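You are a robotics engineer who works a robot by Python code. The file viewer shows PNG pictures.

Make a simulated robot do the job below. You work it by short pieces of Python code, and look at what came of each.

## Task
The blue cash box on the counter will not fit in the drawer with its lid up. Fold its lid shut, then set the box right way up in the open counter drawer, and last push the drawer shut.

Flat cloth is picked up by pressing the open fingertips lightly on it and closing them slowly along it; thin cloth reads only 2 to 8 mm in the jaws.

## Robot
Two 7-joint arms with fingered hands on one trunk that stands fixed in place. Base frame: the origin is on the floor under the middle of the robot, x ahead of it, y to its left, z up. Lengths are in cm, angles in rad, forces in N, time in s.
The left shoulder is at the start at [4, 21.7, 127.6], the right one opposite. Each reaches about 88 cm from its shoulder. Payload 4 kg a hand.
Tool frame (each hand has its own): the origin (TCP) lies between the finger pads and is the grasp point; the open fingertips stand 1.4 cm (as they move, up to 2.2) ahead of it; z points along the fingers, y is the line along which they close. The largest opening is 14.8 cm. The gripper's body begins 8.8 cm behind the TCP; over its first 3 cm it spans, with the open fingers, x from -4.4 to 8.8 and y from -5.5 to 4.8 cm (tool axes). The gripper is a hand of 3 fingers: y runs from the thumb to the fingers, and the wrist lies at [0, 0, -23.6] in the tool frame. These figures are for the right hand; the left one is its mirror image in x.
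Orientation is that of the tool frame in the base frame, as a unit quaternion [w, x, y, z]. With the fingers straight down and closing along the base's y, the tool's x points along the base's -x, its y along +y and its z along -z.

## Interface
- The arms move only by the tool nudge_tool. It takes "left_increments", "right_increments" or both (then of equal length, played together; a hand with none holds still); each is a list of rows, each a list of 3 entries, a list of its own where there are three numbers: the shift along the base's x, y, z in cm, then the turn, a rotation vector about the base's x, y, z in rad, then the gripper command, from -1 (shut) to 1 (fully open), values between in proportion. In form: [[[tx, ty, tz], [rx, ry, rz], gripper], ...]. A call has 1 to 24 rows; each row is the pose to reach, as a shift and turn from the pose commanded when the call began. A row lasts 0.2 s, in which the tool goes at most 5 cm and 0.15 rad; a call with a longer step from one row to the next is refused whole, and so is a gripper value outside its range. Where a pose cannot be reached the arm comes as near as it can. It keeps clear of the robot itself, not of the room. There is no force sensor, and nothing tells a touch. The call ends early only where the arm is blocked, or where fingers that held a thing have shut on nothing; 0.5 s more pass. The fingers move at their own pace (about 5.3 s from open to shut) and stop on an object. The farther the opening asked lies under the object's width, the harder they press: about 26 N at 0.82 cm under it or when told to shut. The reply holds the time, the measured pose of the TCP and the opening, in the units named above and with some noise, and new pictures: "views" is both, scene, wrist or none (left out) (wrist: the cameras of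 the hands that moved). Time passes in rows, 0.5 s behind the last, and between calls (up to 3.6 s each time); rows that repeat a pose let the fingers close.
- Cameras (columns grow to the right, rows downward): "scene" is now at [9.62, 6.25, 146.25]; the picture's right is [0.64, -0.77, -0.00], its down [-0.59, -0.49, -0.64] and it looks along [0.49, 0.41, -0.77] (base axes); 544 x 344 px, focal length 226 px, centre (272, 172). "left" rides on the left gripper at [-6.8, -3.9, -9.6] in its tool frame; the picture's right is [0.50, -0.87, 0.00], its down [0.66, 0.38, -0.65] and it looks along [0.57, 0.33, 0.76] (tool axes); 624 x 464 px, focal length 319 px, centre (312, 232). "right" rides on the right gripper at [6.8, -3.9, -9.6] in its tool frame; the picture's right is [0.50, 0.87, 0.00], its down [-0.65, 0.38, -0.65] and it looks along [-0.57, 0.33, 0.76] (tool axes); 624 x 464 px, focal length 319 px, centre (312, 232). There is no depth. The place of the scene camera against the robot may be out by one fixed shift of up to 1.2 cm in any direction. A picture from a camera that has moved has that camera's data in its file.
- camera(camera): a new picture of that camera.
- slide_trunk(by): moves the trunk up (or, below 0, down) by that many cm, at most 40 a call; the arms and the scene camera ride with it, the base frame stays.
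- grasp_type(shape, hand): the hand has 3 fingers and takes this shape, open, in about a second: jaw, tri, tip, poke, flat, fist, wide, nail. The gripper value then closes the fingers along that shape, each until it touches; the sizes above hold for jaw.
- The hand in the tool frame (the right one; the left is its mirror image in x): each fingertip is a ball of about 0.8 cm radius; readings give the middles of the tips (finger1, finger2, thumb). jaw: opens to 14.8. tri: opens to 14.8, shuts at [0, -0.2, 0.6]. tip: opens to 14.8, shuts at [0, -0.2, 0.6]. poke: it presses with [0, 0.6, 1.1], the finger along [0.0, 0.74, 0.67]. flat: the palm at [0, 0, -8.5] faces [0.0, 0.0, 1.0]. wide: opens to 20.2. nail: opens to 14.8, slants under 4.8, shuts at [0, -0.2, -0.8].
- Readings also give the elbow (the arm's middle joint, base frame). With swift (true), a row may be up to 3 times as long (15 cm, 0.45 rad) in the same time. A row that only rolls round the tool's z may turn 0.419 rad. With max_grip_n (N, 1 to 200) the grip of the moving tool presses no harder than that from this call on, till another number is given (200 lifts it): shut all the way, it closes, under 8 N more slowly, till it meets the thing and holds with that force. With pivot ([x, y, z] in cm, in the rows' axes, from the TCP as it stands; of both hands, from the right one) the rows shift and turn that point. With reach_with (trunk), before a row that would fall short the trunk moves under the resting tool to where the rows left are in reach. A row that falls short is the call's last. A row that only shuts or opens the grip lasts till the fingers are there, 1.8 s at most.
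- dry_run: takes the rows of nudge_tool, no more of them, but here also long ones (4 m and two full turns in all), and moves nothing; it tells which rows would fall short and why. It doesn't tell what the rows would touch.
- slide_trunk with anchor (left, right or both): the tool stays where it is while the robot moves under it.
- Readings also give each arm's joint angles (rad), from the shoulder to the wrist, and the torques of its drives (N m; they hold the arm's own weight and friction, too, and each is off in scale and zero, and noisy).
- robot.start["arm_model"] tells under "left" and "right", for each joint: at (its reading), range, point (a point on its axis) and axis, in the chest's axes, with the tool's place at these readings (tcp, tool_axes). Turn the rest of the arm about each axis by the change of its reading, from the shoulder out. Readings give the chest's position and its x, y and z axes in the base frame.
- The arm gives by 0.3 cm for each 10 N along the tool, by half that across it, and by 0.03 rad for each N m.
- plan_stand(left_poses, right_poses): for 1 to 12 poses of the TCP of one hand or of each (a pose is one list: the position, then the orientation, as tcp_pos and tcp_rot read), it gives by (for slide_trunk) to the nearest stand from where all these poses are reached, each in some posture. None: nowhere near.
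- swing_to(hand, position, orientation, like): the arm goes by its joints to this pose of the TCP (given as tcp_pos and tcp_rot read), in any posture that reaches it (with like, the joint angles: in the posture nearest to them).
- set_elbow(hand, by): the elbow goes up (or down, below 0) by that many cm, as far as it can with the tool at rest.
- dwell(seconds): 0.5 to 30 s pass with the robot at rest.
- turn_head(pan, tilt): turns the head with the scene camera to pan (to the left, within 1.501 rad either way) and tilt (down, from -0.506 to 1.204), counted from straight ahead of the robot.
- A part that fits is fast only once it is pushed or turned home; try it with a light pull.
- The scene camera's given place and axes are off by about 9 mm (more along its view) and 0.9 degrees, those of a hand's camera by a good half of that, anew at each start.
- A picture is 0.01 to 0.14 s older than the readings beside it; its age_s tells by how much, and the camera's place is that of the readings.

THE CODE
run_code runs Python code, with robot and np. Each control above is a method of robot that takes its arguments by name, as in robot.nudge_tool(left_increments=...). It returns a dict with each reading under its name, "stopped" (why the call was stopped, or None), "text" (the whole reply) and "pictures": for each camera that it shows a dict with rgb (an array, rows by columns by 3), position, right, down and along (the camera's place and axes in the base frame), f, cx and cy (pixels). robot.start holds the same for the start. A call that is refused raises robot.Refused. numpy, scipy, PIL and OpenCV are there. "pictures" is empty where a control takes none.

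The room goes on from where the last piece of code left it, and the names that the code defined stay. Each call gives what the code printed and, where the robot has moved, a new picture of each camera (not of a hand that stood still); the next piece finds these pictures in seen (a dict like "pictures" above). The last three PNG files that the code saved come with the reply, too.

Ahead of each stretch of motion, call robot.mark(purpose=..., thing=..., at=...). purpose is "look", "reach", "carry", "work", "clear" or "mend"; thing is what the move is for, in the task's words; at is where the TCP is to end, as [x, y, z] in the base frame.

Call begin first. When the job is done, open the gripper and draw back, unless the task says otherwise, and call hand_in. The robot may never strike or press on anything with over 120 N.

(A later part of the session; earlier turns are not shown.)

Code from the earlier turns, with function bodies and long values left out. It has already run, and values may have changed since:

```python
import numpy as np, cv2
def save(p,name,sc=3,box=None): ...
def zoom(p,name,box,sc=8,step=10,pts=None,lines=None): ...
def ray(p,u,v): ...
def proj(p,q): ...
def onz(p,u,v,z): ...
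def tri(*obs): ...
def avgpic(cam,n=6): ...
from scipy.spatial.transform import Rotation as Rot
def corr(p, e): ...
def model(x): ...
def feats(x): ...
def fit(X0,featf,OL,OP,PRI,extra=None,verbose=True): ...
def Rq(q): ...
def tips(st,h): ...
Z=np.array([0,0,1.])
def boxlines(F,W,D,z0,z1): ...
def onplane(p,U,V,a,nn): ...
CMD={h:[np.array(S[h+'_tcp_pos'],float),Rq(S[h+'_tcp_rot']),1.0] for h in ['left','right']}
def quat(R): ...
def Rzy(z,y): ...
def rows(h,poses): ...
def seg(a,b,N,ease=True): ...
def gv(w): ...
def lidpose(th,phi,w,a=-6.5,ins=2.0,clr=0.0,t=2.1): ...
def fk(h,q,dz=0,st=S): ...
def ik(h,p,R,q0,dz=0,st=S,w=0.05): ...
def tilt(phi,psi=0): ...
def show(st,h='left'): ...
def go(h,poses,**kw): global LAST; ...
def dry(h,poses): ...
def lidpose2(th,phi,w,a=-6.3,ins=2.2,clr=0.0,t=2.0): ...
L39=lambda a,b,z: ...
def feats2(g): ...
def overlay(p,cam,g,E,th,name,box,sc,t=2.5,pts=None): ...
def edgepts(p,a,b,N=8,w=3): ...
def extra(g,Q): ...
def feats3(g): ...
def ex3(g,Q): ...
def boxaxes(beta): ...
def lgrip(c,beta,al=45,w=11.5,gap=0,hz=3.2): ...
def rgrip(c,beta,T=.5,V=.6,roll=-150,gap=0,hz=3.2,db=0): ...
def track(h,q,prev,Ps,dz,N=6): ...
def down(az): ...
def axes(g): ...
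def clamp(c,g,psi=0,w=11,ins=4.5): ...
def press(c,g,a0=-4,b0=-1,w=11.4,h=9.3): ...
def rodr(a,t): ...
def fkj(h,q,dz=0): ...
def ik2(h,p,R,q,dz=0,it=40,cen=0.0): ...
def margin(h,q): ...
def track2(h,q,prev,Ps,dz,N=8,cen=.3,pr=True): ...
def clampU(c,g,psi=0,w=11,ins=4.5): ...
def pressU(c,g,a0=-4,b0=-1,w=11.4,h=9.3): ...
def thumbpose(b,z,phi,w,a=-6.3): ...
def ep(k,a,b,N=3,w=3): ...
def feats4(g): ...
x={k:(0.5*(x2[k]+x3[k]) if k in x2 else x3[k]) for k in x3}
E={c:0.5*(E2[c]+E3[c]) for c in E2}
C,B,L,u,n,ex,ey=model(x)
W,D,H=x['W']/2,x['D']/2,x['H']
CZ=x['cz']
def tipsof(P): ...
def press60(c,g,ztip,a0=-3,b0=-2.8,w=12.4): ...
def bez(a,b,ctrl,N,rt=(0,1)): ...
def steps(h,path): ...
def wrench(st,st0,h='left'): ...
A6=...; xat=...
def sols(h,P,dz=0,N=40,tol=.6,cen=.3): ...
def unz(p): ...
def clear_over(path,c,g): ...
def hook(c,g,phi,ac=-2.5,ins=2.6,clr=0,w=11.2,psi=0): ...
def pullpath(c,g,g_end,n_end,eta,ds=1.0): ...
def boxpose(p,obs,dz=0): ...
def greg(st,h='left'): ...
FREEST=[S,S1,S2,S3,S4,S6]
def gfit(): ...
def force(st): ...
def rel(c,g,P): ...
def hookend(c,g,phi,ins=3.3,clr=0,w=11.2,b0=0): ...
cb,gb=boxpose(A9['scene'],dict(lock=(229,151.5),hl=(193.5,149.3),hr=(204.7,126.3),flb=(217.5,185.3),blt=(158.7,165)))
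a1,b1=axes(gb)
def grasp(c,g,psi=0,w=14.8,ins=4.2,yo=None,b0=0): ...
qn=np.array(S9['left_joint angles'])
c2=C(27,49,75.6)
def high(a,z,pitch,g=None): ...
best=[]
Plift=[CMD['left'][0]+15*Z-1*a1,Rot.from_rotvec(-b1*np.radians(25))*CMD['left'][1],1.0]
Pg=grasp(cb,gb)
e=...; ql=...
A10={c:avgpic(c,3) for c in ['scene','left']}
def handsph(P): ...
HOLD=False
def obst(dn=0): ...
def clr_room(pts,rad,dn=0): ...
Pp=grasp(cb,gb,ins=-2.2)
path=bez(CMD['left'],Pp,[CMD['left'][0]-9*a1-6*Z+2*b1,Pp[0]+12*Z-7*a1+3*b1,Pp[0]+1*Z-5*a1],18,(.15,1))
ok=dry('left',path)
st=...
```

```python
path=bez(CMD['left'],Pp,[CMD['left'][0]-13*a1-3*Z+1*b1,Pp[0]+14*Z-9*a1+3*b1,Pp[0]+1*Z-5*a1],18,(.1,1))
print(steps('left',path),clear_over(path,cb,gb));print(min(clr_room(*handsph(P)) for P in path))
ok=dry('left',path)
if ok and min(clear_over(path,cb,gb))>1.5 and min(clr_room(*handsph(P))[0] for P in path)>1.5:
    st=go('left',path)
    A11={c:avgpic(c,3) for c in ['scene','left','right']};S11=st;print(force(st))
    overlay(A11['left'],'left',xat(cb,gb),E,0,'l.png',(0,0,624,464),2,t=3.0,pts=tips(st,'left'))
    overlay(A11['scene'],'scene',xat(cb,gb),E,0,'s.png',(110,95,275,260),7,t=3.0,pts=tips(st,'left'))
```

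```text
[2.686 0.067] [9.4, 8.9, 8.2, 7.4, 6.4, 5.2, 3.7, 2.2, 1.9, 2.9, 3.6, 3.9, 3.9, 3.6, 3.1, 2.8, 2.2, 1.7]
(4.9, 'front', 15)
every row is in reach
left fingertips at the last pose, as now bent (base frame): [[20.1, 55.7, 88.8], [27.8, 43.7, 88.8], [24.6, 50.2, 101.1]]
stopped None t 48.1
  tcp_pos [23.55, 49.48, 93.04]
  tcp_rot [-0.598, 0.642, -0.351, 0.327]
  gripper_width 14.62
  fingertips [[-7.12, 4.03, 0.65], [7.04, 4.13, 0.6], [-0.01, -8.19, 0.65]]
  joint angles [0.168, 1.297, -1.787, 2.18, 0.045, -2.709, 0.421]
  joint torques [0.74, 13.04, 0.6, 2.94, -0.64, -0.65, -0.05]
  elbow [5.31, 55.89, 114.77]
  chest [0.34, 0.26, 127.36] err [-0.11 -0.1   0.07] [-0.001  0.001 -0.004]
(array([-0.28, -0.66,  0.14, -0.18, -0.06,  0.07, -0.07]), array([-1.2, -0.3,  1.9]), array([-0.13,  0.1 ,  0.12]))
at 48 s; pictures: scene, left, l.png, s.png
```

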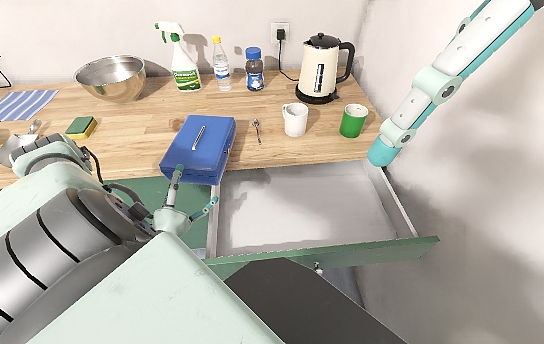

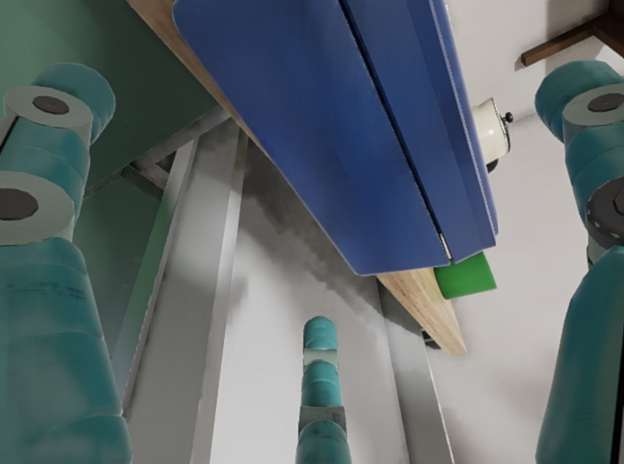

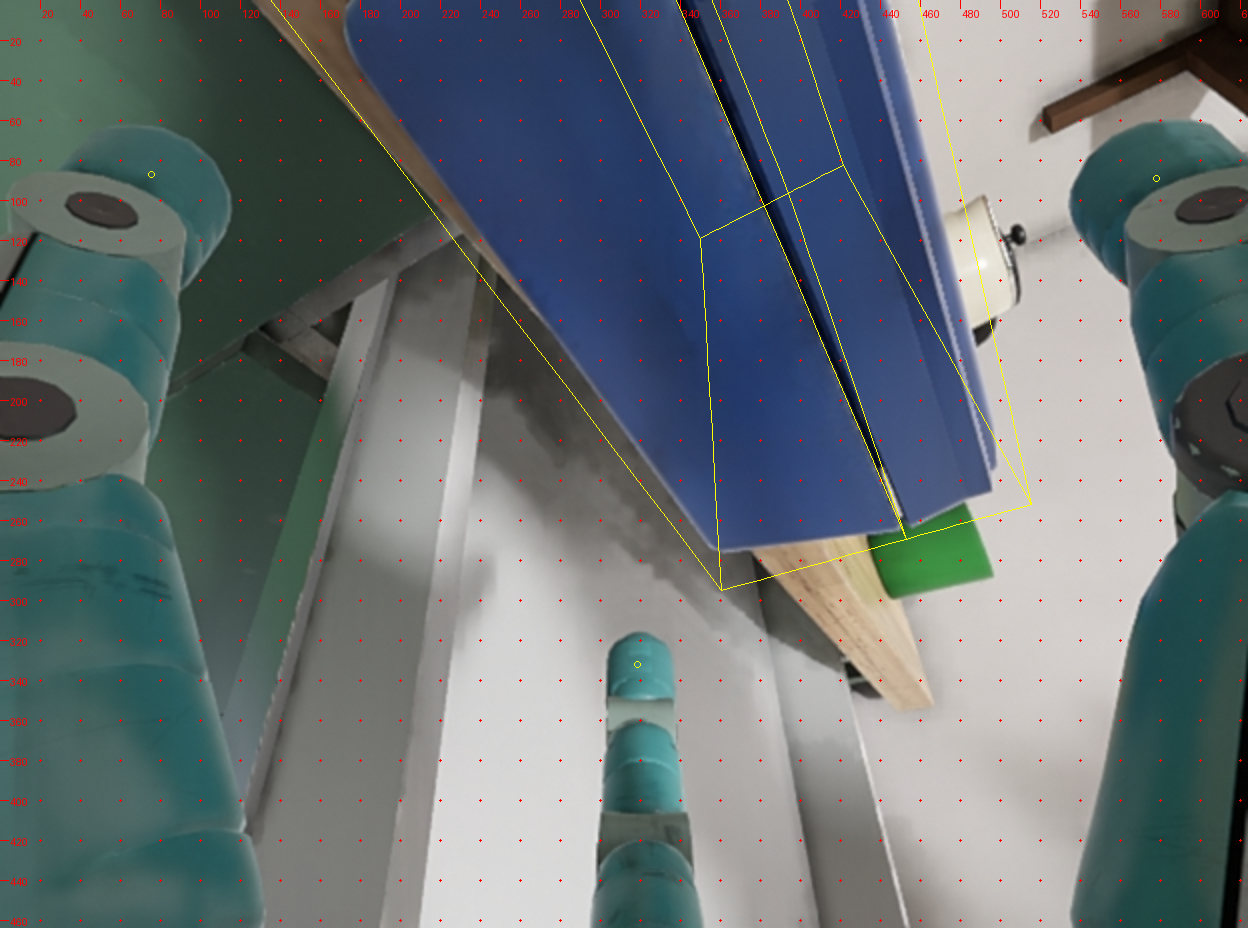

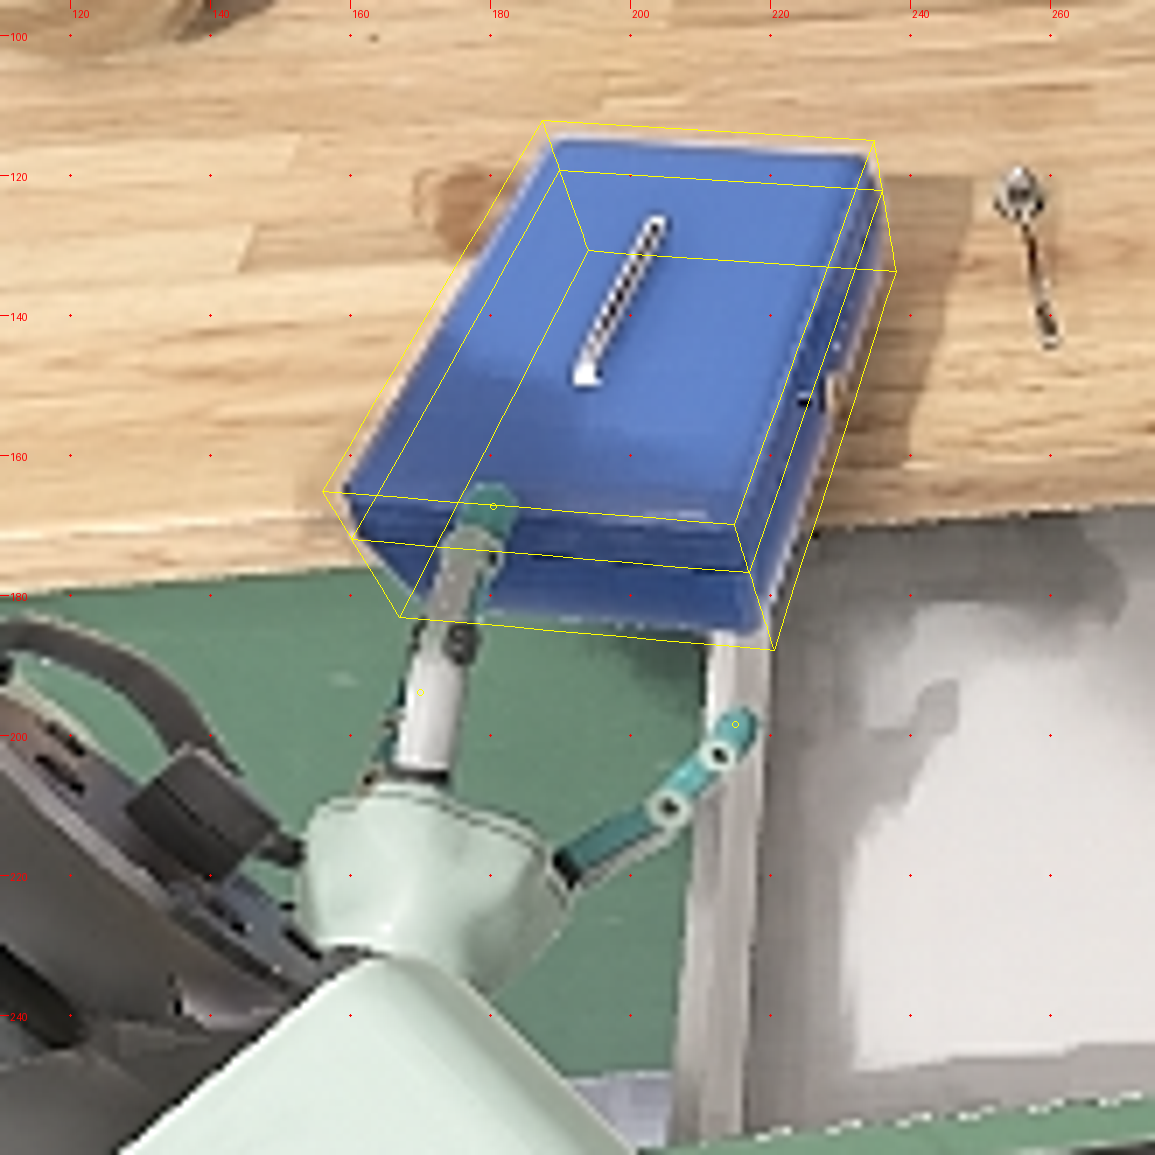

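```python
FREEST.append(S11)
p=corr(A11['left'],E['left'])
for nm,U,V,a_ in [('bot',230,106,-W+.8),('bot',345,259,-W+.8),('seam',380,95,-W),('seam',440,235,-W),('top',462,80,-W+1.3),('top',492,200,-W+1.3)]:
    q=onplane(p,U,V,cb+a_*a1,a1);print(nm,round((q-cb)@b1,1),q[2].round(2))
Pg=grasp(cb,gb,ins=4.3,yo=2.5)
path=seg(CMD['left'],Pg,7)
print([clr_room(*handsph(P)) for P in path][-2:],clear_over(path,cb,gb))
path+=[[Pg[0],Pg[1],-1.0]]*2
if dry('left',path):
    st=go('left',path)
    A12={c:avgpic(c,3) for c in ['scene','left']};S12=st;print(force(st));print(tips(st,'left')[:,2])
    overlay(A12['scene'],'scene',xat(cb,gb),E,0,'s.png',(110,95,275,260),7,t=3.0,pts=tips(st,'left'))
```

```text
bot 3.9 90.9
bot -6.0 91.02
seam 1.8 96.18
seam -5.6 96.21
top 0.4 98.94
top -5.8 98.92
[(2.6, 'counter', 4), (2.0, 'counter', 4)] [1.4, 1.2, 1.0, 0.7, 0.4, 0.3, 0.2]
every row is in reach
left fingertips at the last pose, as now bent (base frame): [[25.8, 59.4, 89.2], [33.5, 47.5, 89.2], [29.6, 53.4, 101.5]]
stopped None t 53.2
  tcp_pos [29.1, 53.09, 93.4]
  tcp_rot [-0.618, 0.624, -0.34, 0.337]
  gripper_width 8.18
  fingertips [[-2.8, 2.78, 0.36], [3.04, 2.82, 0.43], [-0.08, -6.42, 0.47]]
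  joint angles [0.384, 1.328, -1.854, 2.07, -0.061, -2.442, 0.279]
  joint torques [2.91, 13.58, 1.27, 3.4, -0.82, -1.09, -0.11]
  elbow [7.73, 56.39, 116.54]
  chest [0.38, 0.31, 127.36] err [-0.02 -0.02  0.06] [-0.005  0.008 -0.001]
(array([ 0.17, -0.08, -0.16,  0.99, -0.26, -0.34, -0.13]), array([-1.1,  2.8, -2.9]), array([ 0.11, -0.41, -0.21]))
[90.6157724  90.57707202 99.81522945]
at 53 s; pictures: scene, left, s.png
```

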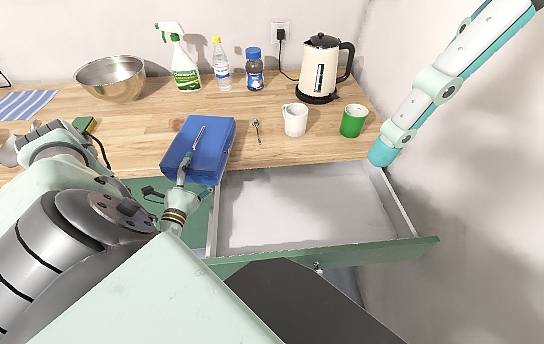

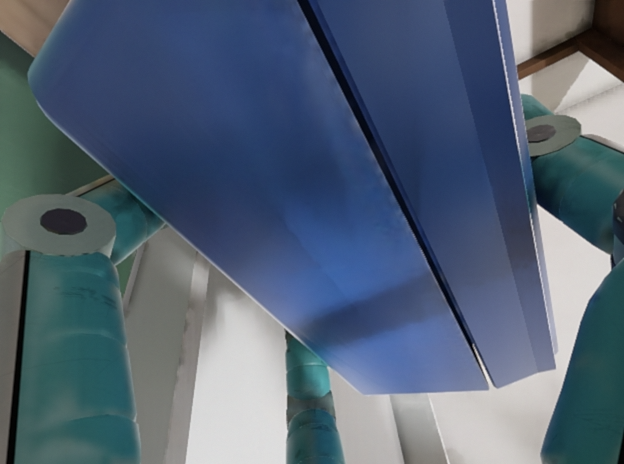

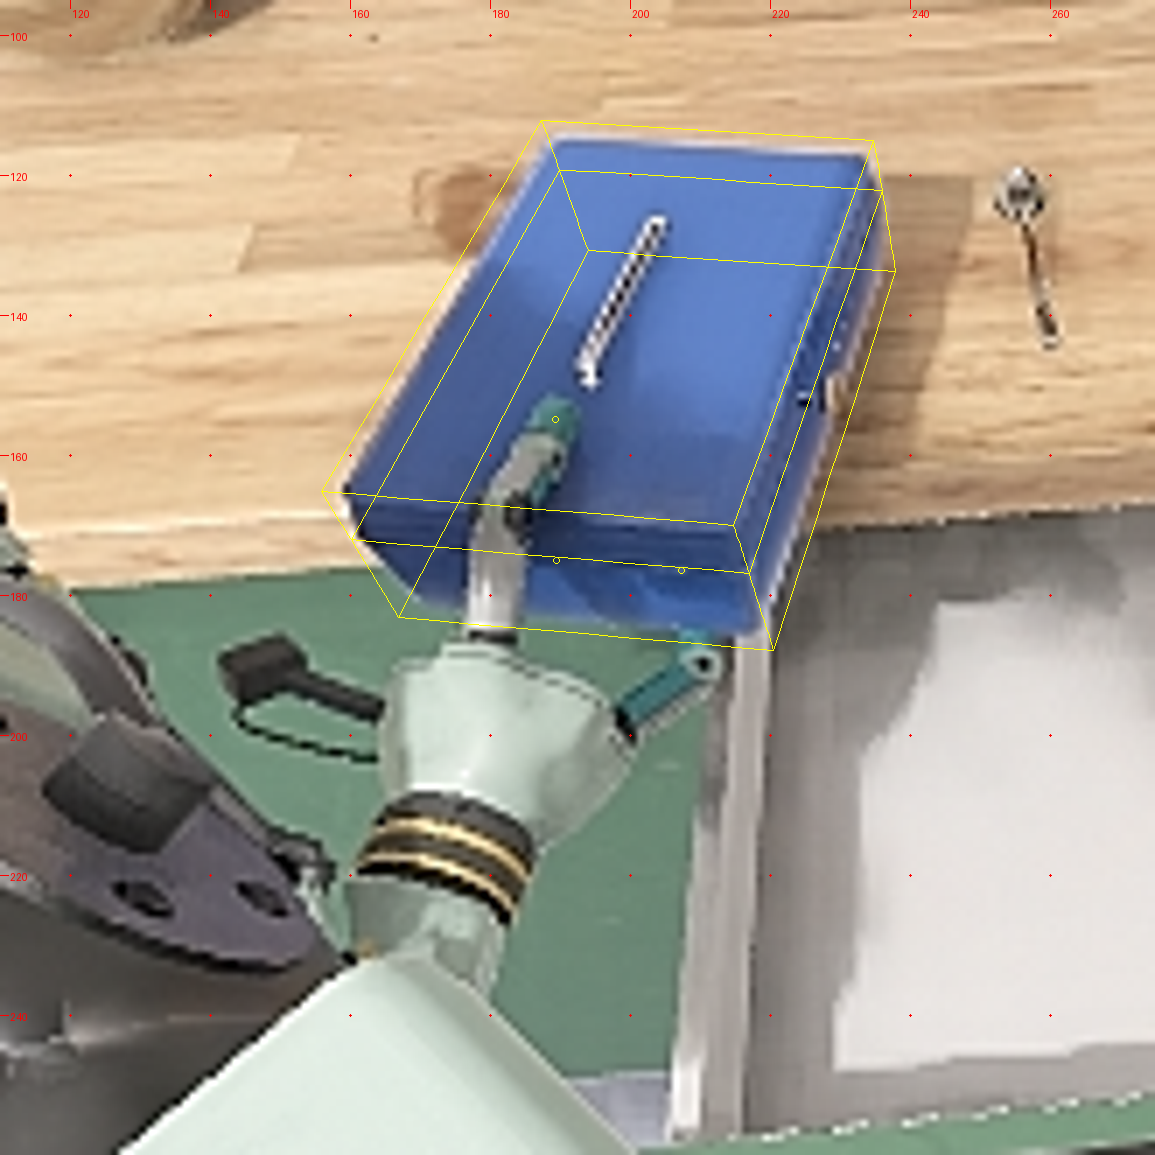

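```python
HOLD=True
robot.mark(purpose='carry',thing='blue cash box',at=[float(v) for v in grasp(c2,0,10)[0]])
P=[CMD['left'][0]+3*Z,CMD['left'][1],-1.0]
st=go('left',seg(CMD['left'],P,5))
A13={c:avgpic(c,3) for c in ['scene','left','right']};S13=st;print(force(st));print(tips(st,'left')[:,2])
overlay(A13['scene'],'scene',xat(cb+3*Z,gb),E,0,'s.png',(110,95,275,260),7,t=3.0,pts=tips(st,'left'))
overlay(A13['right'],'right',xat(cb+3*Z,gb),E,0,'r.png',(400,140,624,360),5,t=3)
```

```text
stopped None t 55.0
  tcp_pos [28.99, 53.24, 96.31]
  tcp_rot [-0.616, 0.625, -0.339, 0.338]
  gripper_width 7.97
  fingertips [[-2.5, 3.08, 0.37], [2.74, 3.07, 0.48], [-0.07, -6.11, 0.54]]
  joint angles [0.4, 1.396, -1.847, 2.171, -0.08, -2.436, 0.232]
  joint torques [5.82, 17.04, 5.35, 2.34, -2.92, -3.98, 0.04]
  elbow [6.69, 56.97, 118.32]
  chest [0.42, 0.39, 127.46] err [-0.13  0.13 -0.03] [-0.011  0.007 -0.002]
(array([ 3.32,  3.3 ,  3.79, -0.25, -2.33, -3.22,  0.02]), array([ -0.8,   0.1, -11.9]), array([-0.53,  0.85, -0.18]))
[ 93.21372727  93.24786607 102.41275704]
at 55 s; pictures: scene, left, s.png, r.png
```

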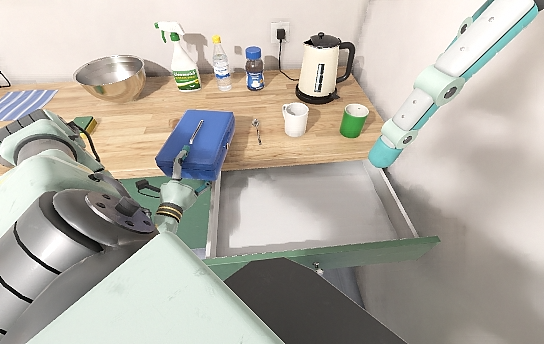

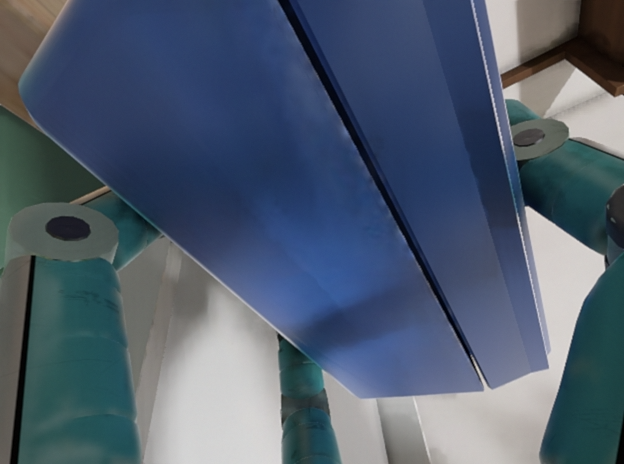

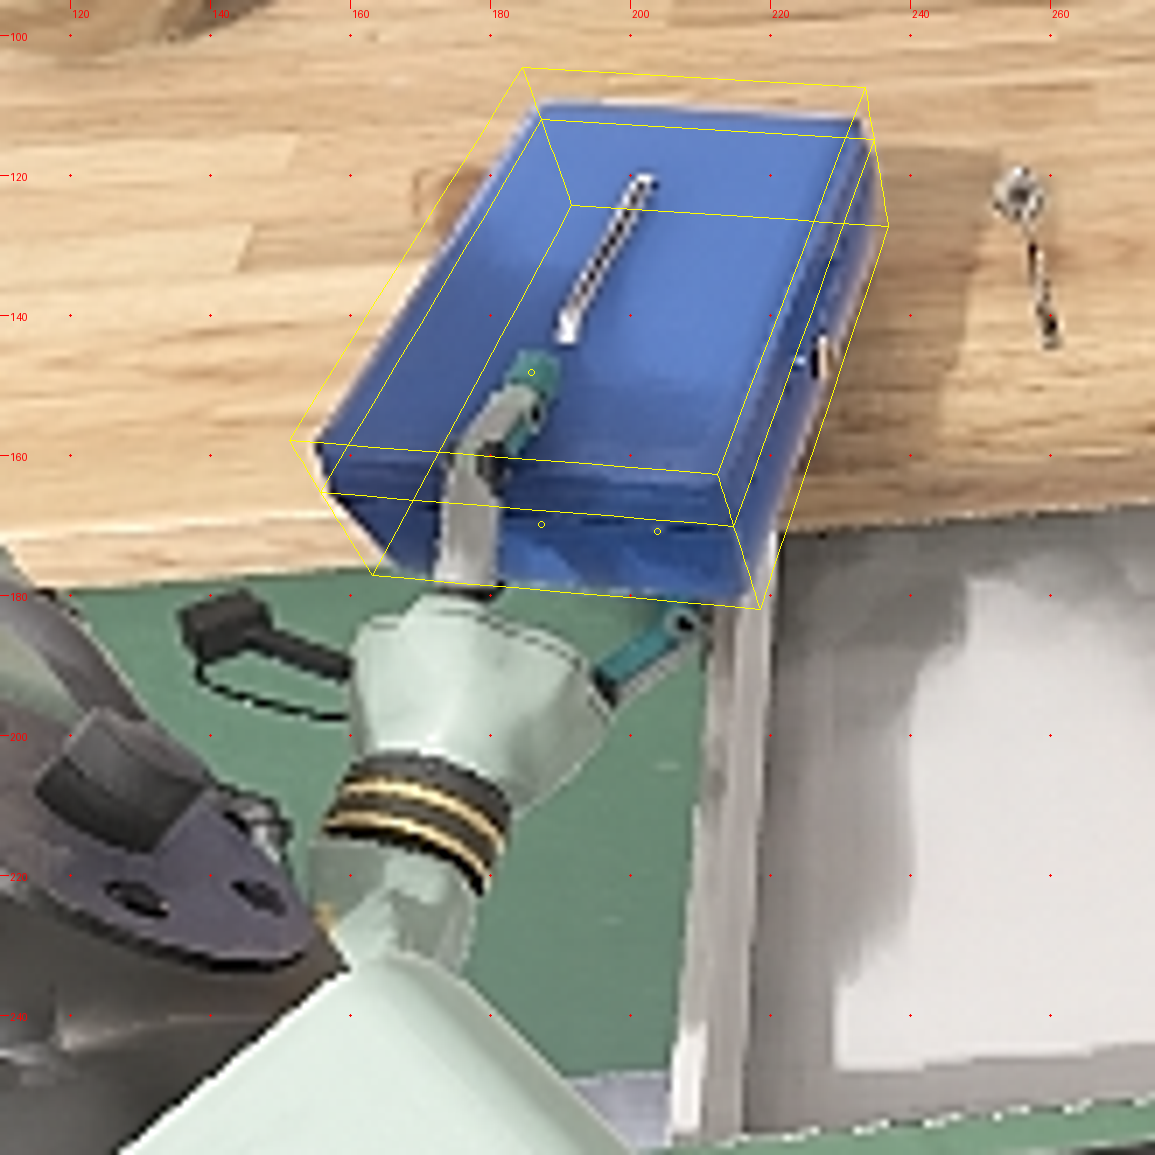

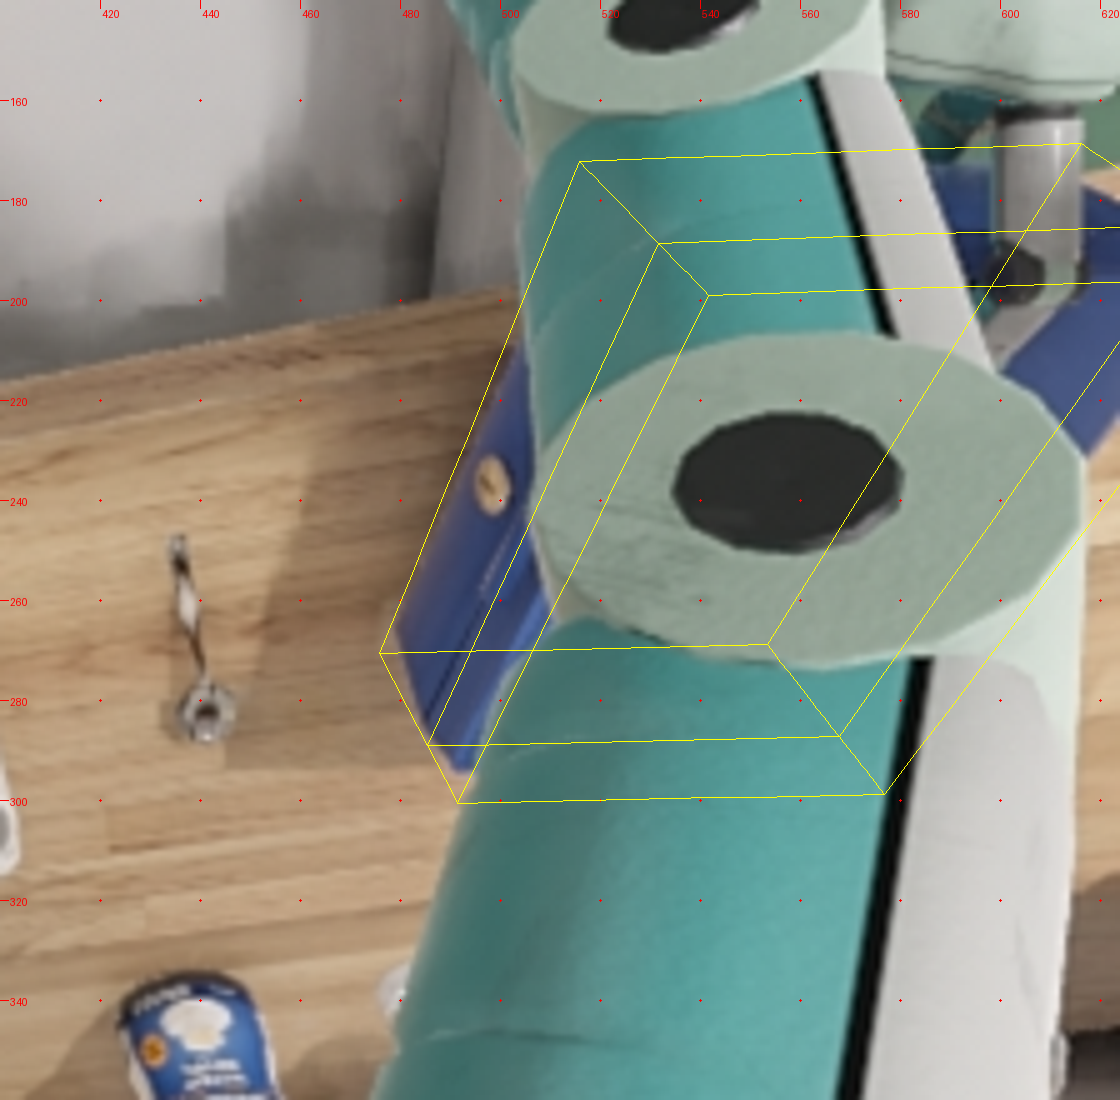

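```python
def ovd(p,cam,name,box,sc,g=None,dn=0,extra=[]):
    g=g or x;q=corr(p,E[cam]);a,b=g['sL']+g['st'],g['sR']-g['st'];n0,n1=g['nI']+dn,70
    ls=[]
    for z in (g['zD'],g['zS']): ls+=[(C(a,n0,z),C(b,n0,z)),(C(a,n0,z),C(a,n1,z)),(C(b,n0,z),C(b,n1,z))]
    for nn in (g['nF']+dn,g['nF']+g['tF']+dn): ls+=[(C(g['uL'],nn,g['zF']),C(g['uR'],nn,g['zF']))]
    for z in (CZ,CZ-g['ct']): ls+=[(C(-60,g['cn'],z),C(51,g['cn'],z))]
    l2=[]
    for a,b in ls+extra:
        for i in range(30):
            aa,bb=a+(b-a)*i/30,a+(b-a)*(i+.6)/30
            if (aa-q['position'])@q['along']>2 and (bb-q['position'])@q['along']>2:l2.append((aa,bb))
    zoom(q,name,box,sc,step=20,lines=l2)
ovd(A6['left'],'left','a.png',(240,130,624,420),3.5)
ovd(A10['left'],'left','b.png',(180,150,400,464),3.5)
ovd(A11['left'],'left','c.png',(80,80,500,464),3)
```

```text
at 55 s; pictures: a.png, b.png, c.png
```

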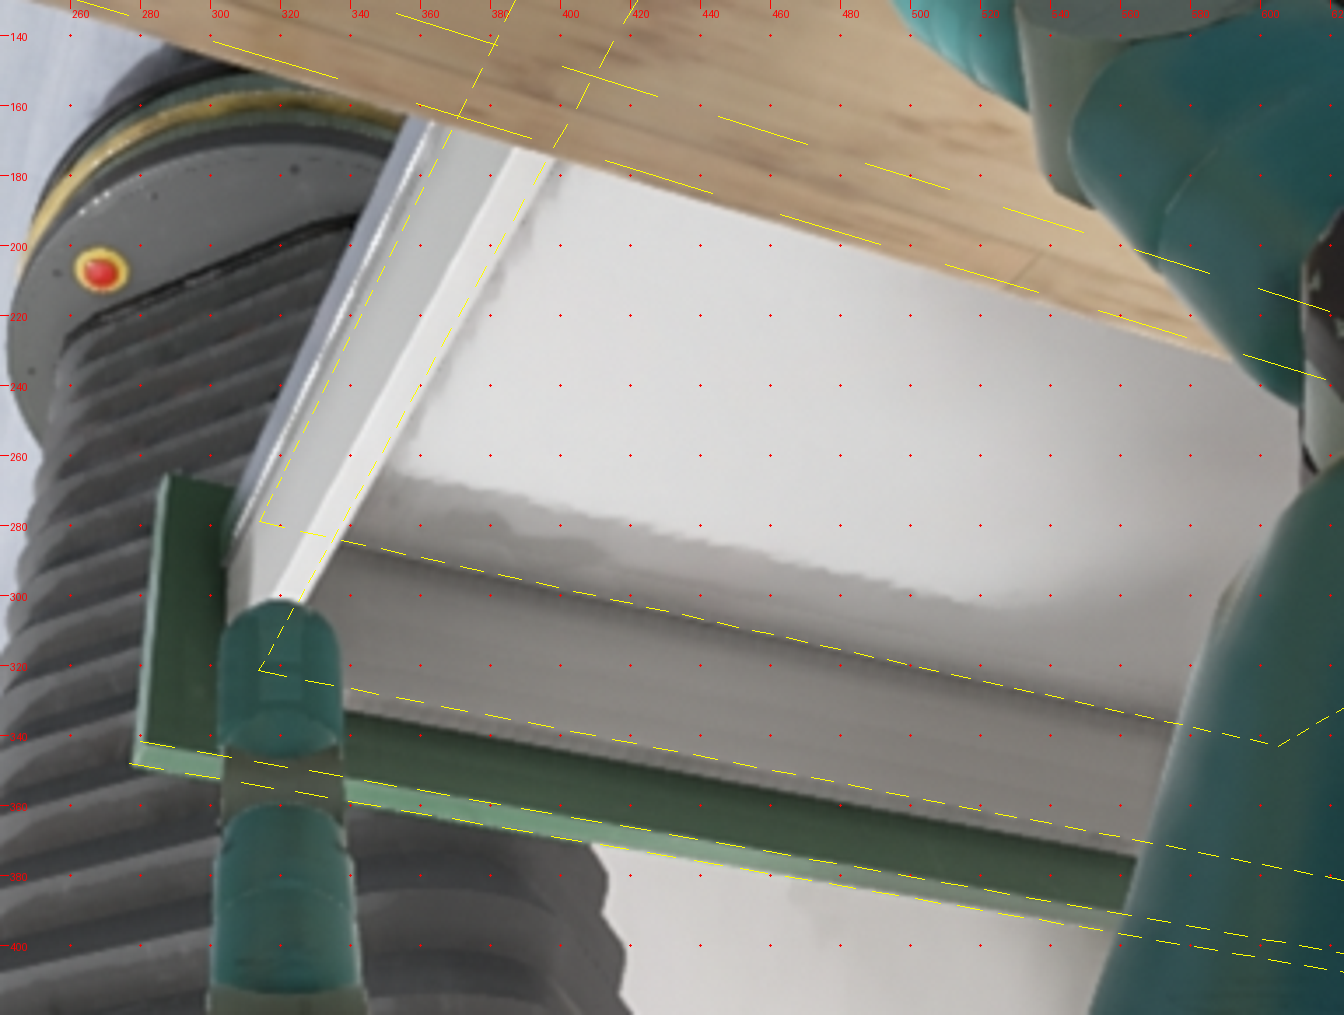

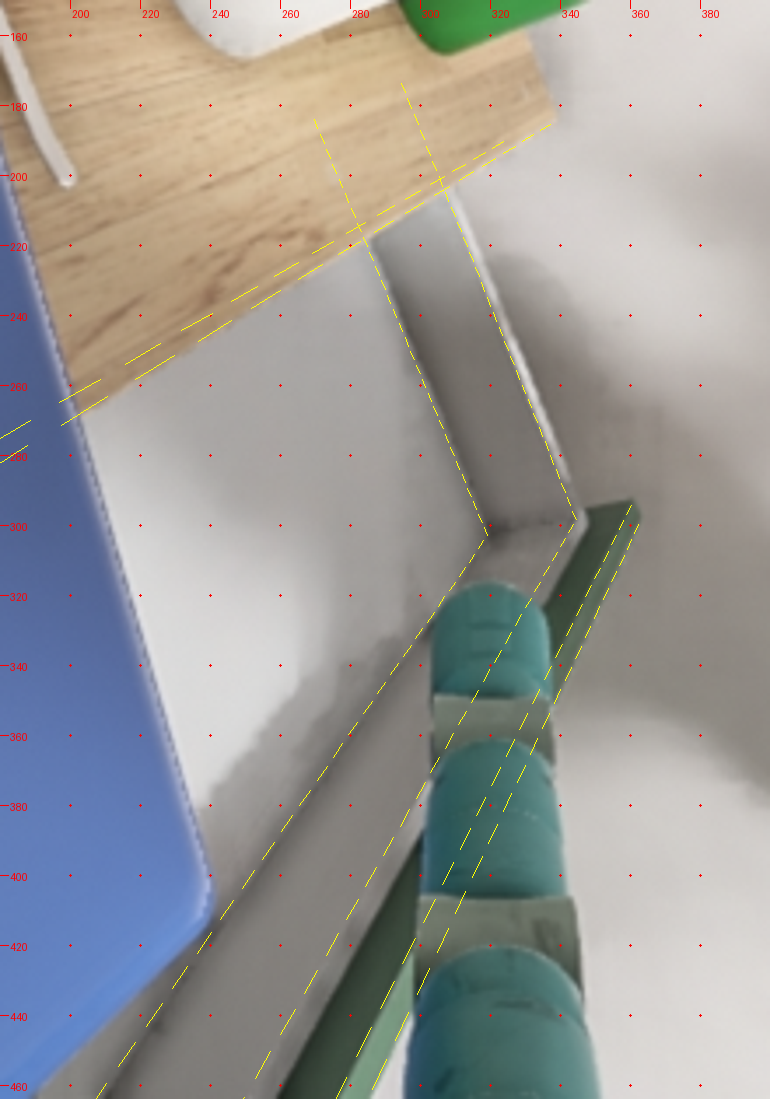

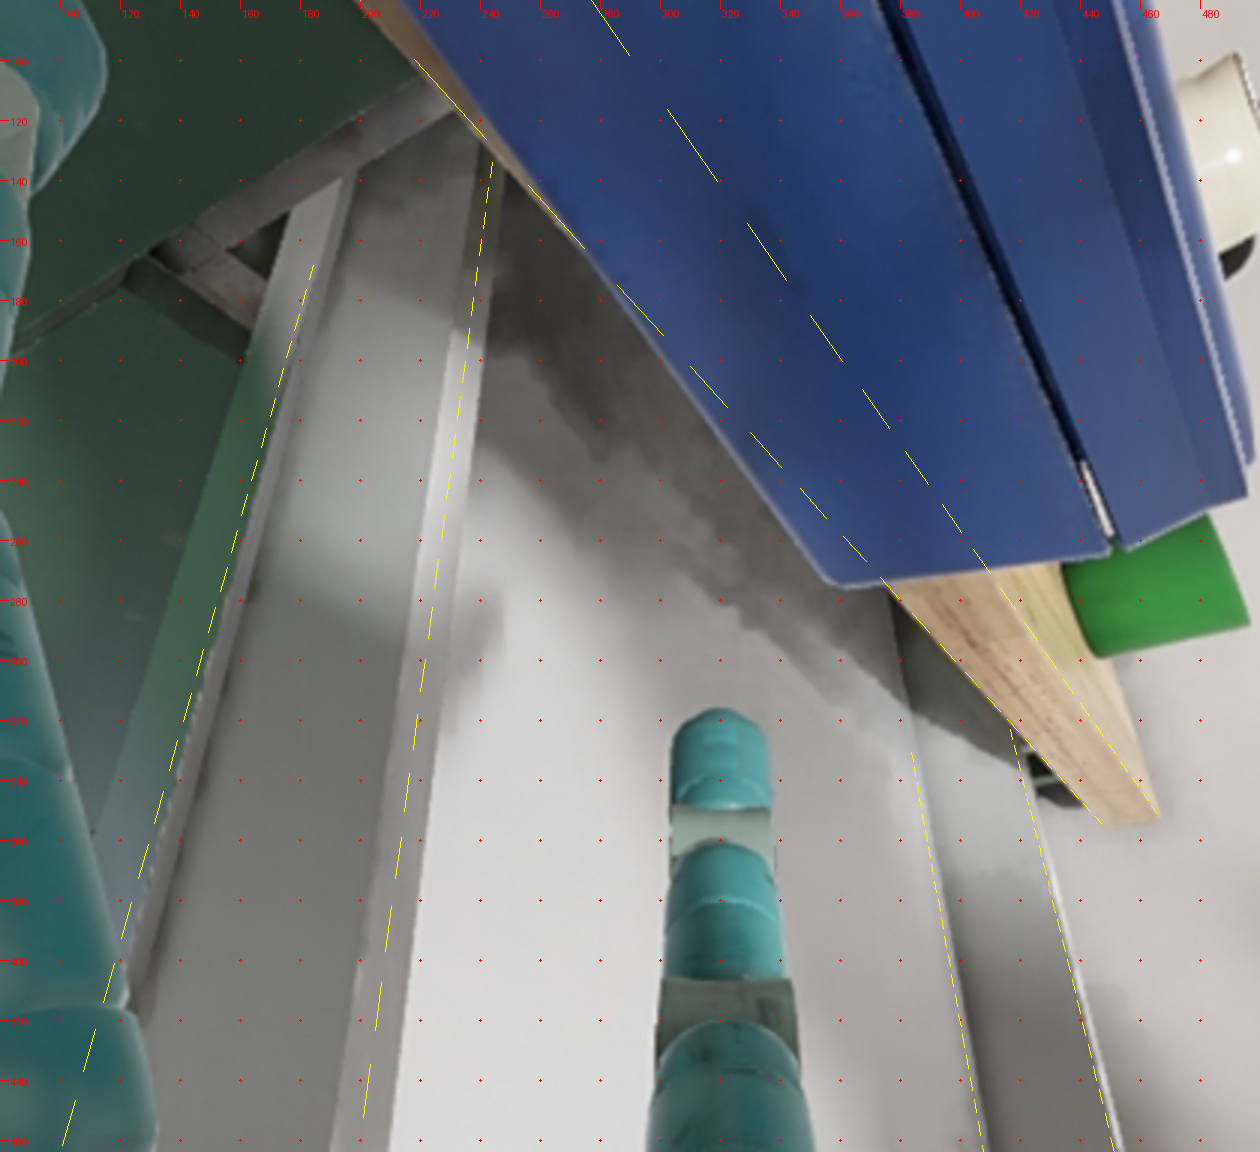

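```python
x['zD']=75.8;x['zS']=83.6;ZD=75.8
def boxpts(P):
    pts=[]
    for zz in np.linspace(-3.7,21.1,7):
        for xx in (-8.6,0,9.2):
            for yy in (2.75,-5.6):pts.append([xx,yy+0.03*zz,zz])
    return P[0]+P[1].apply(np.array(pts))
def hold(uu,nn,zz,g,psi):
    a2,b2=axes(g);ps=np.radians(psi);return [C(uu,nn,zz),Rzy(a2*np.cos(ps)-Z*np.sin(ps),-Z),-1.0]
Pa=hold(19.5,49,91,0,4)
path=bez(CMD['left'],Pa,[C(-14,53,99.5),C(0,49,99),C(19.5,49,100)],24,(0,.85))
print(steps('left',path))
print([clr_room(boxpts(P),0)[:2] for P in path]);print(min(clr_room(*handsph(P)) for P in path))
mug=C(18,76.5,0);print('mug',min(np.linalg.norm((boxpts(P)-mug)[:,:2],axis=1).min() for P in path))
if dry('left',path):
    st=go('left',path)
    A14={c:avgpic(c,1) for c in ['scene','left','right']};S14=st;print(force(st));print('elbow',unz(np.array(st['left_elbow'])))
```

```text
[2.728 0.083]
[(2.4, 'cab'), (2.6, 'counter'), (2.9, 'counter'), (3.1, 'counter'), (3.3, 'counter'), (3.5, 'counter'), (3.7, 'counter'), (3.7, 'counter'), (3.9, 'counter'), (3.9, 'counter'), (3.8, 'counter'), (3.7, 'counter'), (3.5, 'counter'), (3.1, 'counter'), (2.6, 'counter'), (2.1, 'counter'), (2.4, 'counter'), (3.6, 'counter'), (5.0, 'counter'), (5.4, 'counter'), (5.4, 'counter'), (5.4, 'counter'), (5.4, 'counter'), (5.4, 'counter')]
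(3.5, 'counter', 4)
mug 7.95476213718998
every row is in reach
left fingertips at the last pose, as now bent (base frame): [[50.3, 22.5, 87.9], [46.7, 18.7, 87.9], [49.2, 20.1, 97.0]]
stopped None t 60.9
  tcp_pos [48.43, 20.81, 90.76]
  tcp_rot [0.259, -0.28, 0.679, -0.628]
  gripper_width 8.01
  fingertips [[-2.5, 3.08, 0.37], [2.78, 3.08, 0.33], [-0.07, -6.11, 0.54]]
  joint angles [0.944, 1.033, -1.97, 1.726, -1.604, -0.895, -0.031]
  joint torques [16.22, 6.3, 9.62, 4.97, -1.05, -4.07, 0.05]
  elbow [20.5, 51.62, 114.46]
  chest [0.65, 0.33, 127.52] err [-0.01 -0.04 -0.24] [ 0.006  0.006 -0.003]
(array([ 5.27, -0.58,  5.01,  3.01, -0.83, -3.3 ,  0.03]), array([  1.3,   1.1, -12.6]), array([ 0.64,  0.6 , -0.02]))
elbow [-22.   51.  114.5]
at 61 s; pictures: scene, left
```

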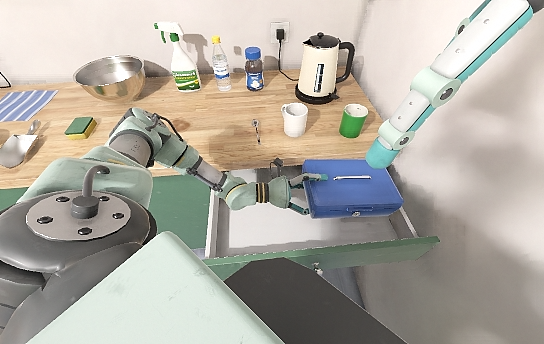

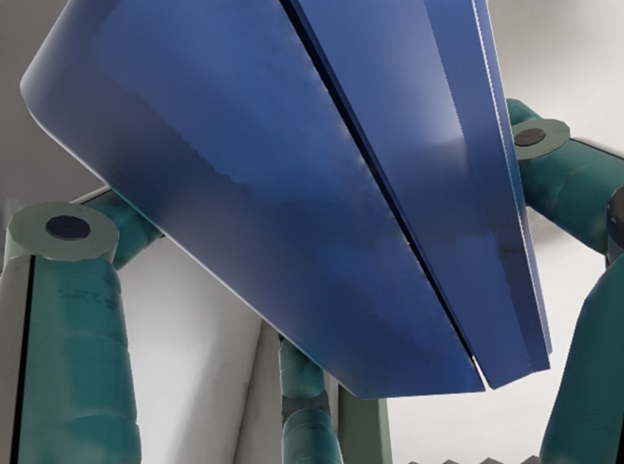

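```python
Pb=hold(20.8,49,81.8,0,8)
Pm=hold(20.8,49,83.2,0,8)
path=seg(CMD['left'],Pm,7)+seg(Pm,Pb,4,False)
print([clr_room(boxpts(P),0)[:2] for P in path]);print(min(clr_room(*handsph(P)) for P in path))
if dry('left',path):
    st=go('left',path)
    A15={c:avgpic(c,2) for c in ['scene','left','right']};S15=st;print(force(st));print('elbow',unz(np.array(st['left_elbow'])),tips(st,'left')[:,2])
    zoom(A15['scene'],'s.png',(170,130,450,290),5,step=20);zoom(A15['right'],'r.png',(150,20,560,280),3.5,step=20)
```

```text
[(5.1, 'fin'), (4.9, 'fin'), (4.8, 'sr'), (4.6, 'sr'), (3.3, 'floor'), (2.0, 'floor'), (1.1, 'floor'), (0.8, 'floor'), (0.4, 'floor'), (0.1, 'floor'), (-0.3, 'floor')]
(1.9, 'floor', 0)
every row is in reach
left fingertips at the last pose, as now bent (base frame): [[51.1, 21.7, 78.7], [47.3, 18.0, 78.7], [50.4, 18.9, 87.8]]
stopped None t 64.6
  tcp_pos [49.38, 19.93, 81.79]
  tcp_rot [0.25, -0.289, 0.696, -0.607]
  gripper_width 8.06
  fingertips [[-2.57, 3.08, 0.42], [2.78, 3.08, 0.33], [-0.07, -6.11, 0.54]]
  joint angles [0.853, 0.843, -2.023, 1.419, -1.592, -1.005, 0.096]
  joint torques [17.72, 6.58, 9.04, 4.11, -0.72, -3.92, -0.06]
  elbow [22.88, 47.37, 109.47]
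  chest [0.67, 0.3, 127.47] err [ 0.02  0.   -0.01] [-0.003  0.001 -0.001]
(array([ 5.8 , -0.16,  5.21,  2.84, -0.53, -3.15, -0.08]), array([  0.9,   1.9, -15.6]), array([-0.09,  0.09, -0.42]))
elbow [-17.3  49.7 109.5] [78.67419229 78.70177804 87.76798958]
at 65 s; pictures: scene, left, s.png, r.png
```

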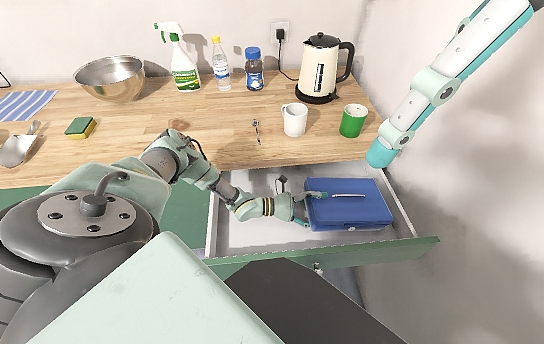

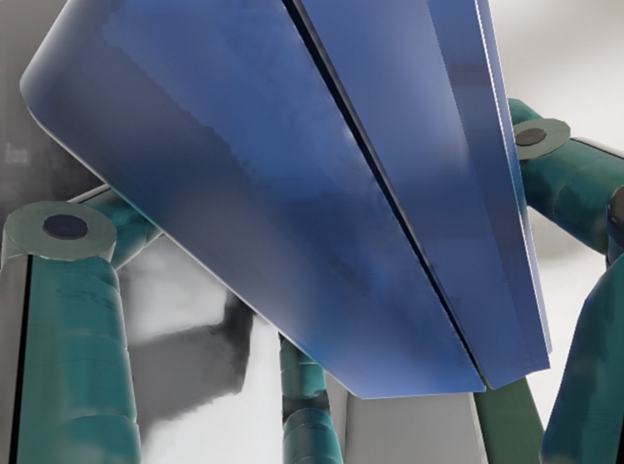

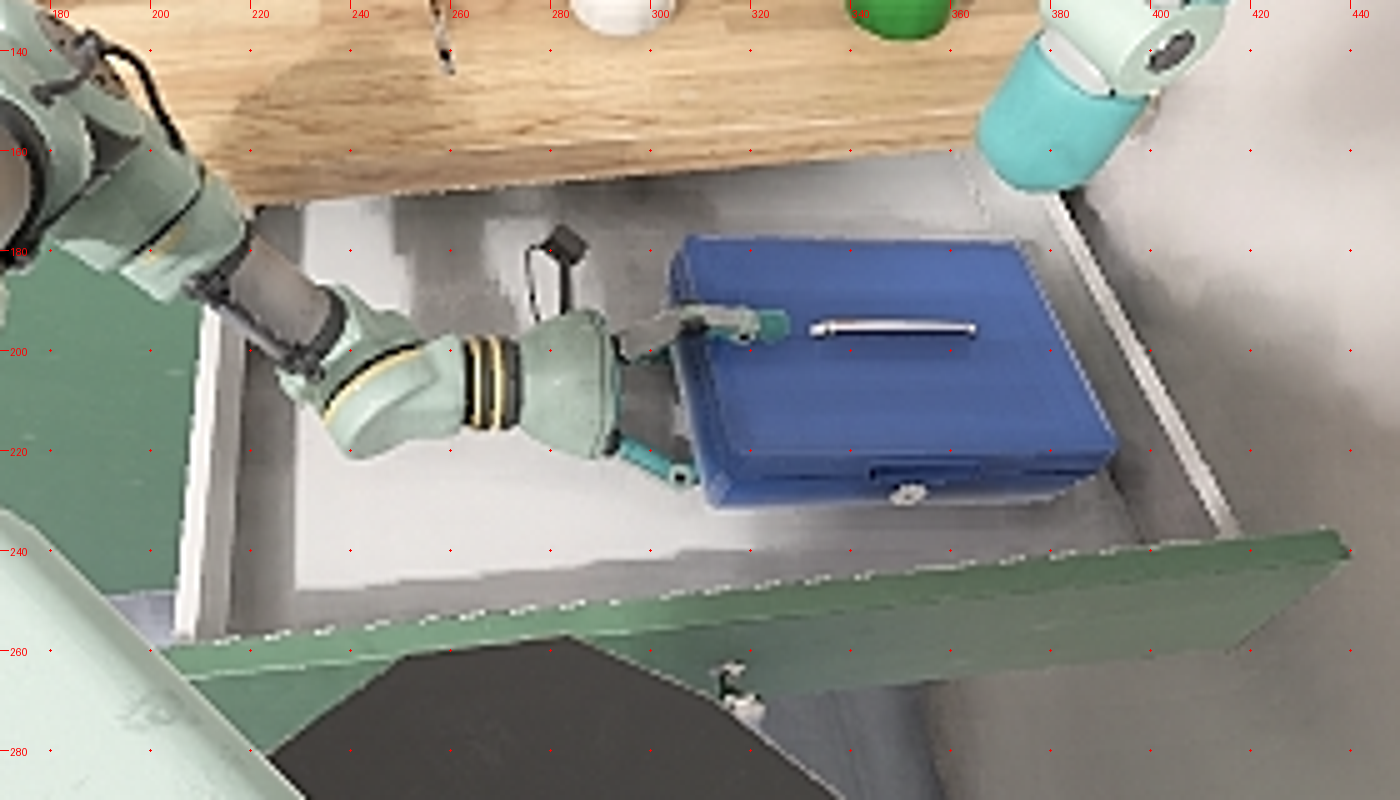

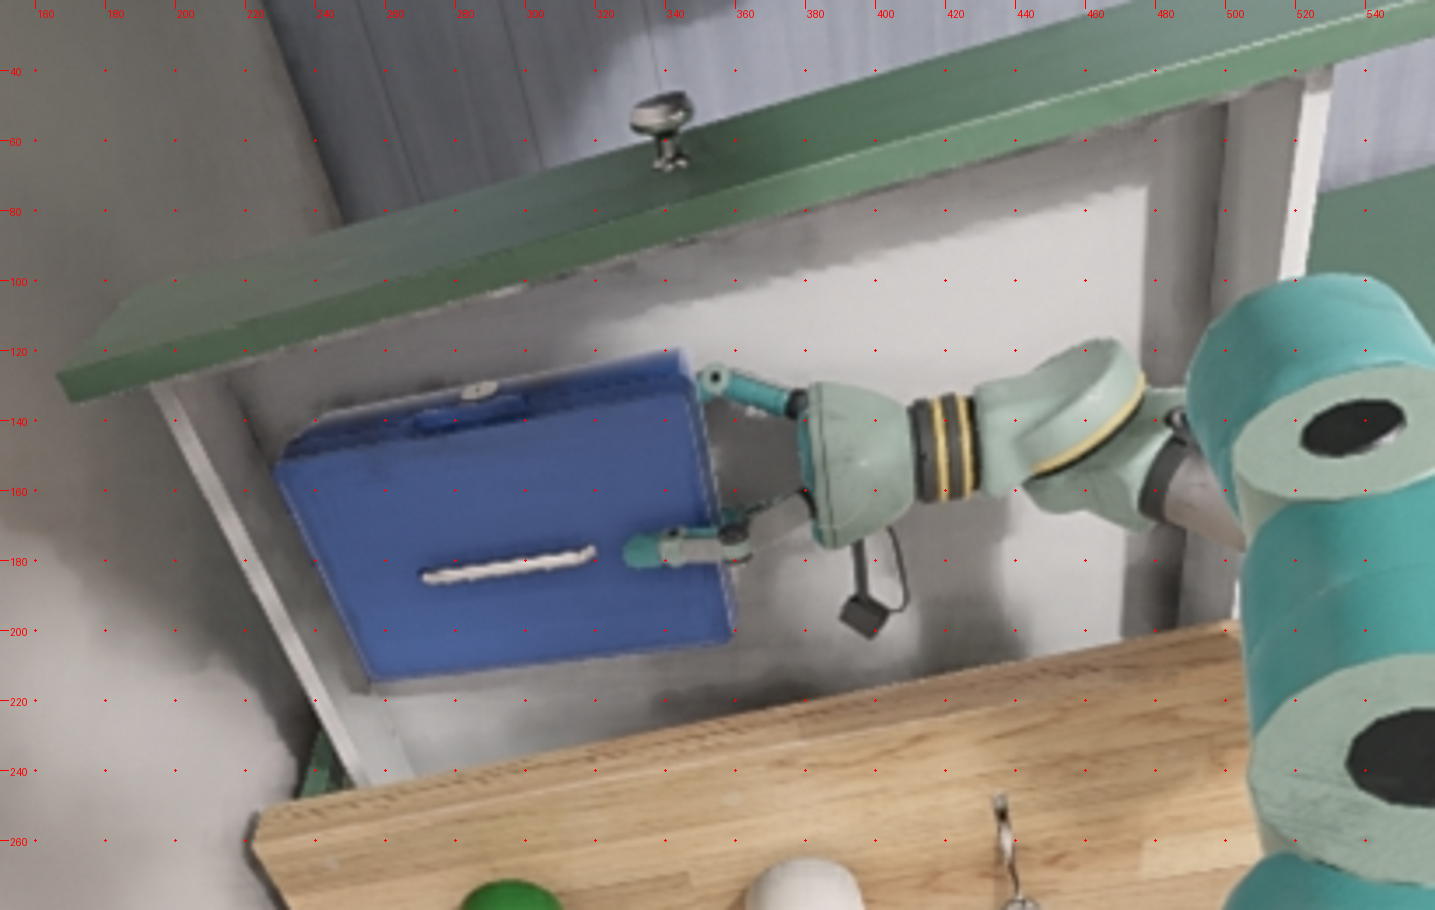

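```python
Pb=hold(20.8,49,80.9,0,8)
st=go('left',seg(CMD['left'],Pb,3,False));print(force(st),tips(st,'left')[:,2])
```

```text
stopped None t 65.7
  tcp_pos [49.29, 19.93, 81.1]
  tcp_rot [0.251, -0.287, 0.693, -0.612]
  gripper_width 7.97
  fingertips [[-2.58, 3.01, 0.36], [2.79, 3.08, 0.44], [-0.02, -6.16, 0.5]]
  joint angles [0.833, 0.824, -2.016, 1.372, -1.602, -1.037, 0.129]
  joint torques [15.62, 5.62, 8.1, 3.36, -0.52, -3.39, 0.04]
  elbow [22.94, 46.76, 108.67]
  chest [0.63, 0.3, 127.48] err [-0.07  0.    0.2 ] [-0.012 -0.008 -0.003]
(array([ 3.68, -1.19,  4.36,  2.2 , -0.35, -2.63,  0.02]), array([ -0.4,   1.9, -10. ]), array([ 0.49,  0.53, -0.43])) [78.05985104 77.9986625  87.14901443]
at 66 s; pictures: scene, left
```

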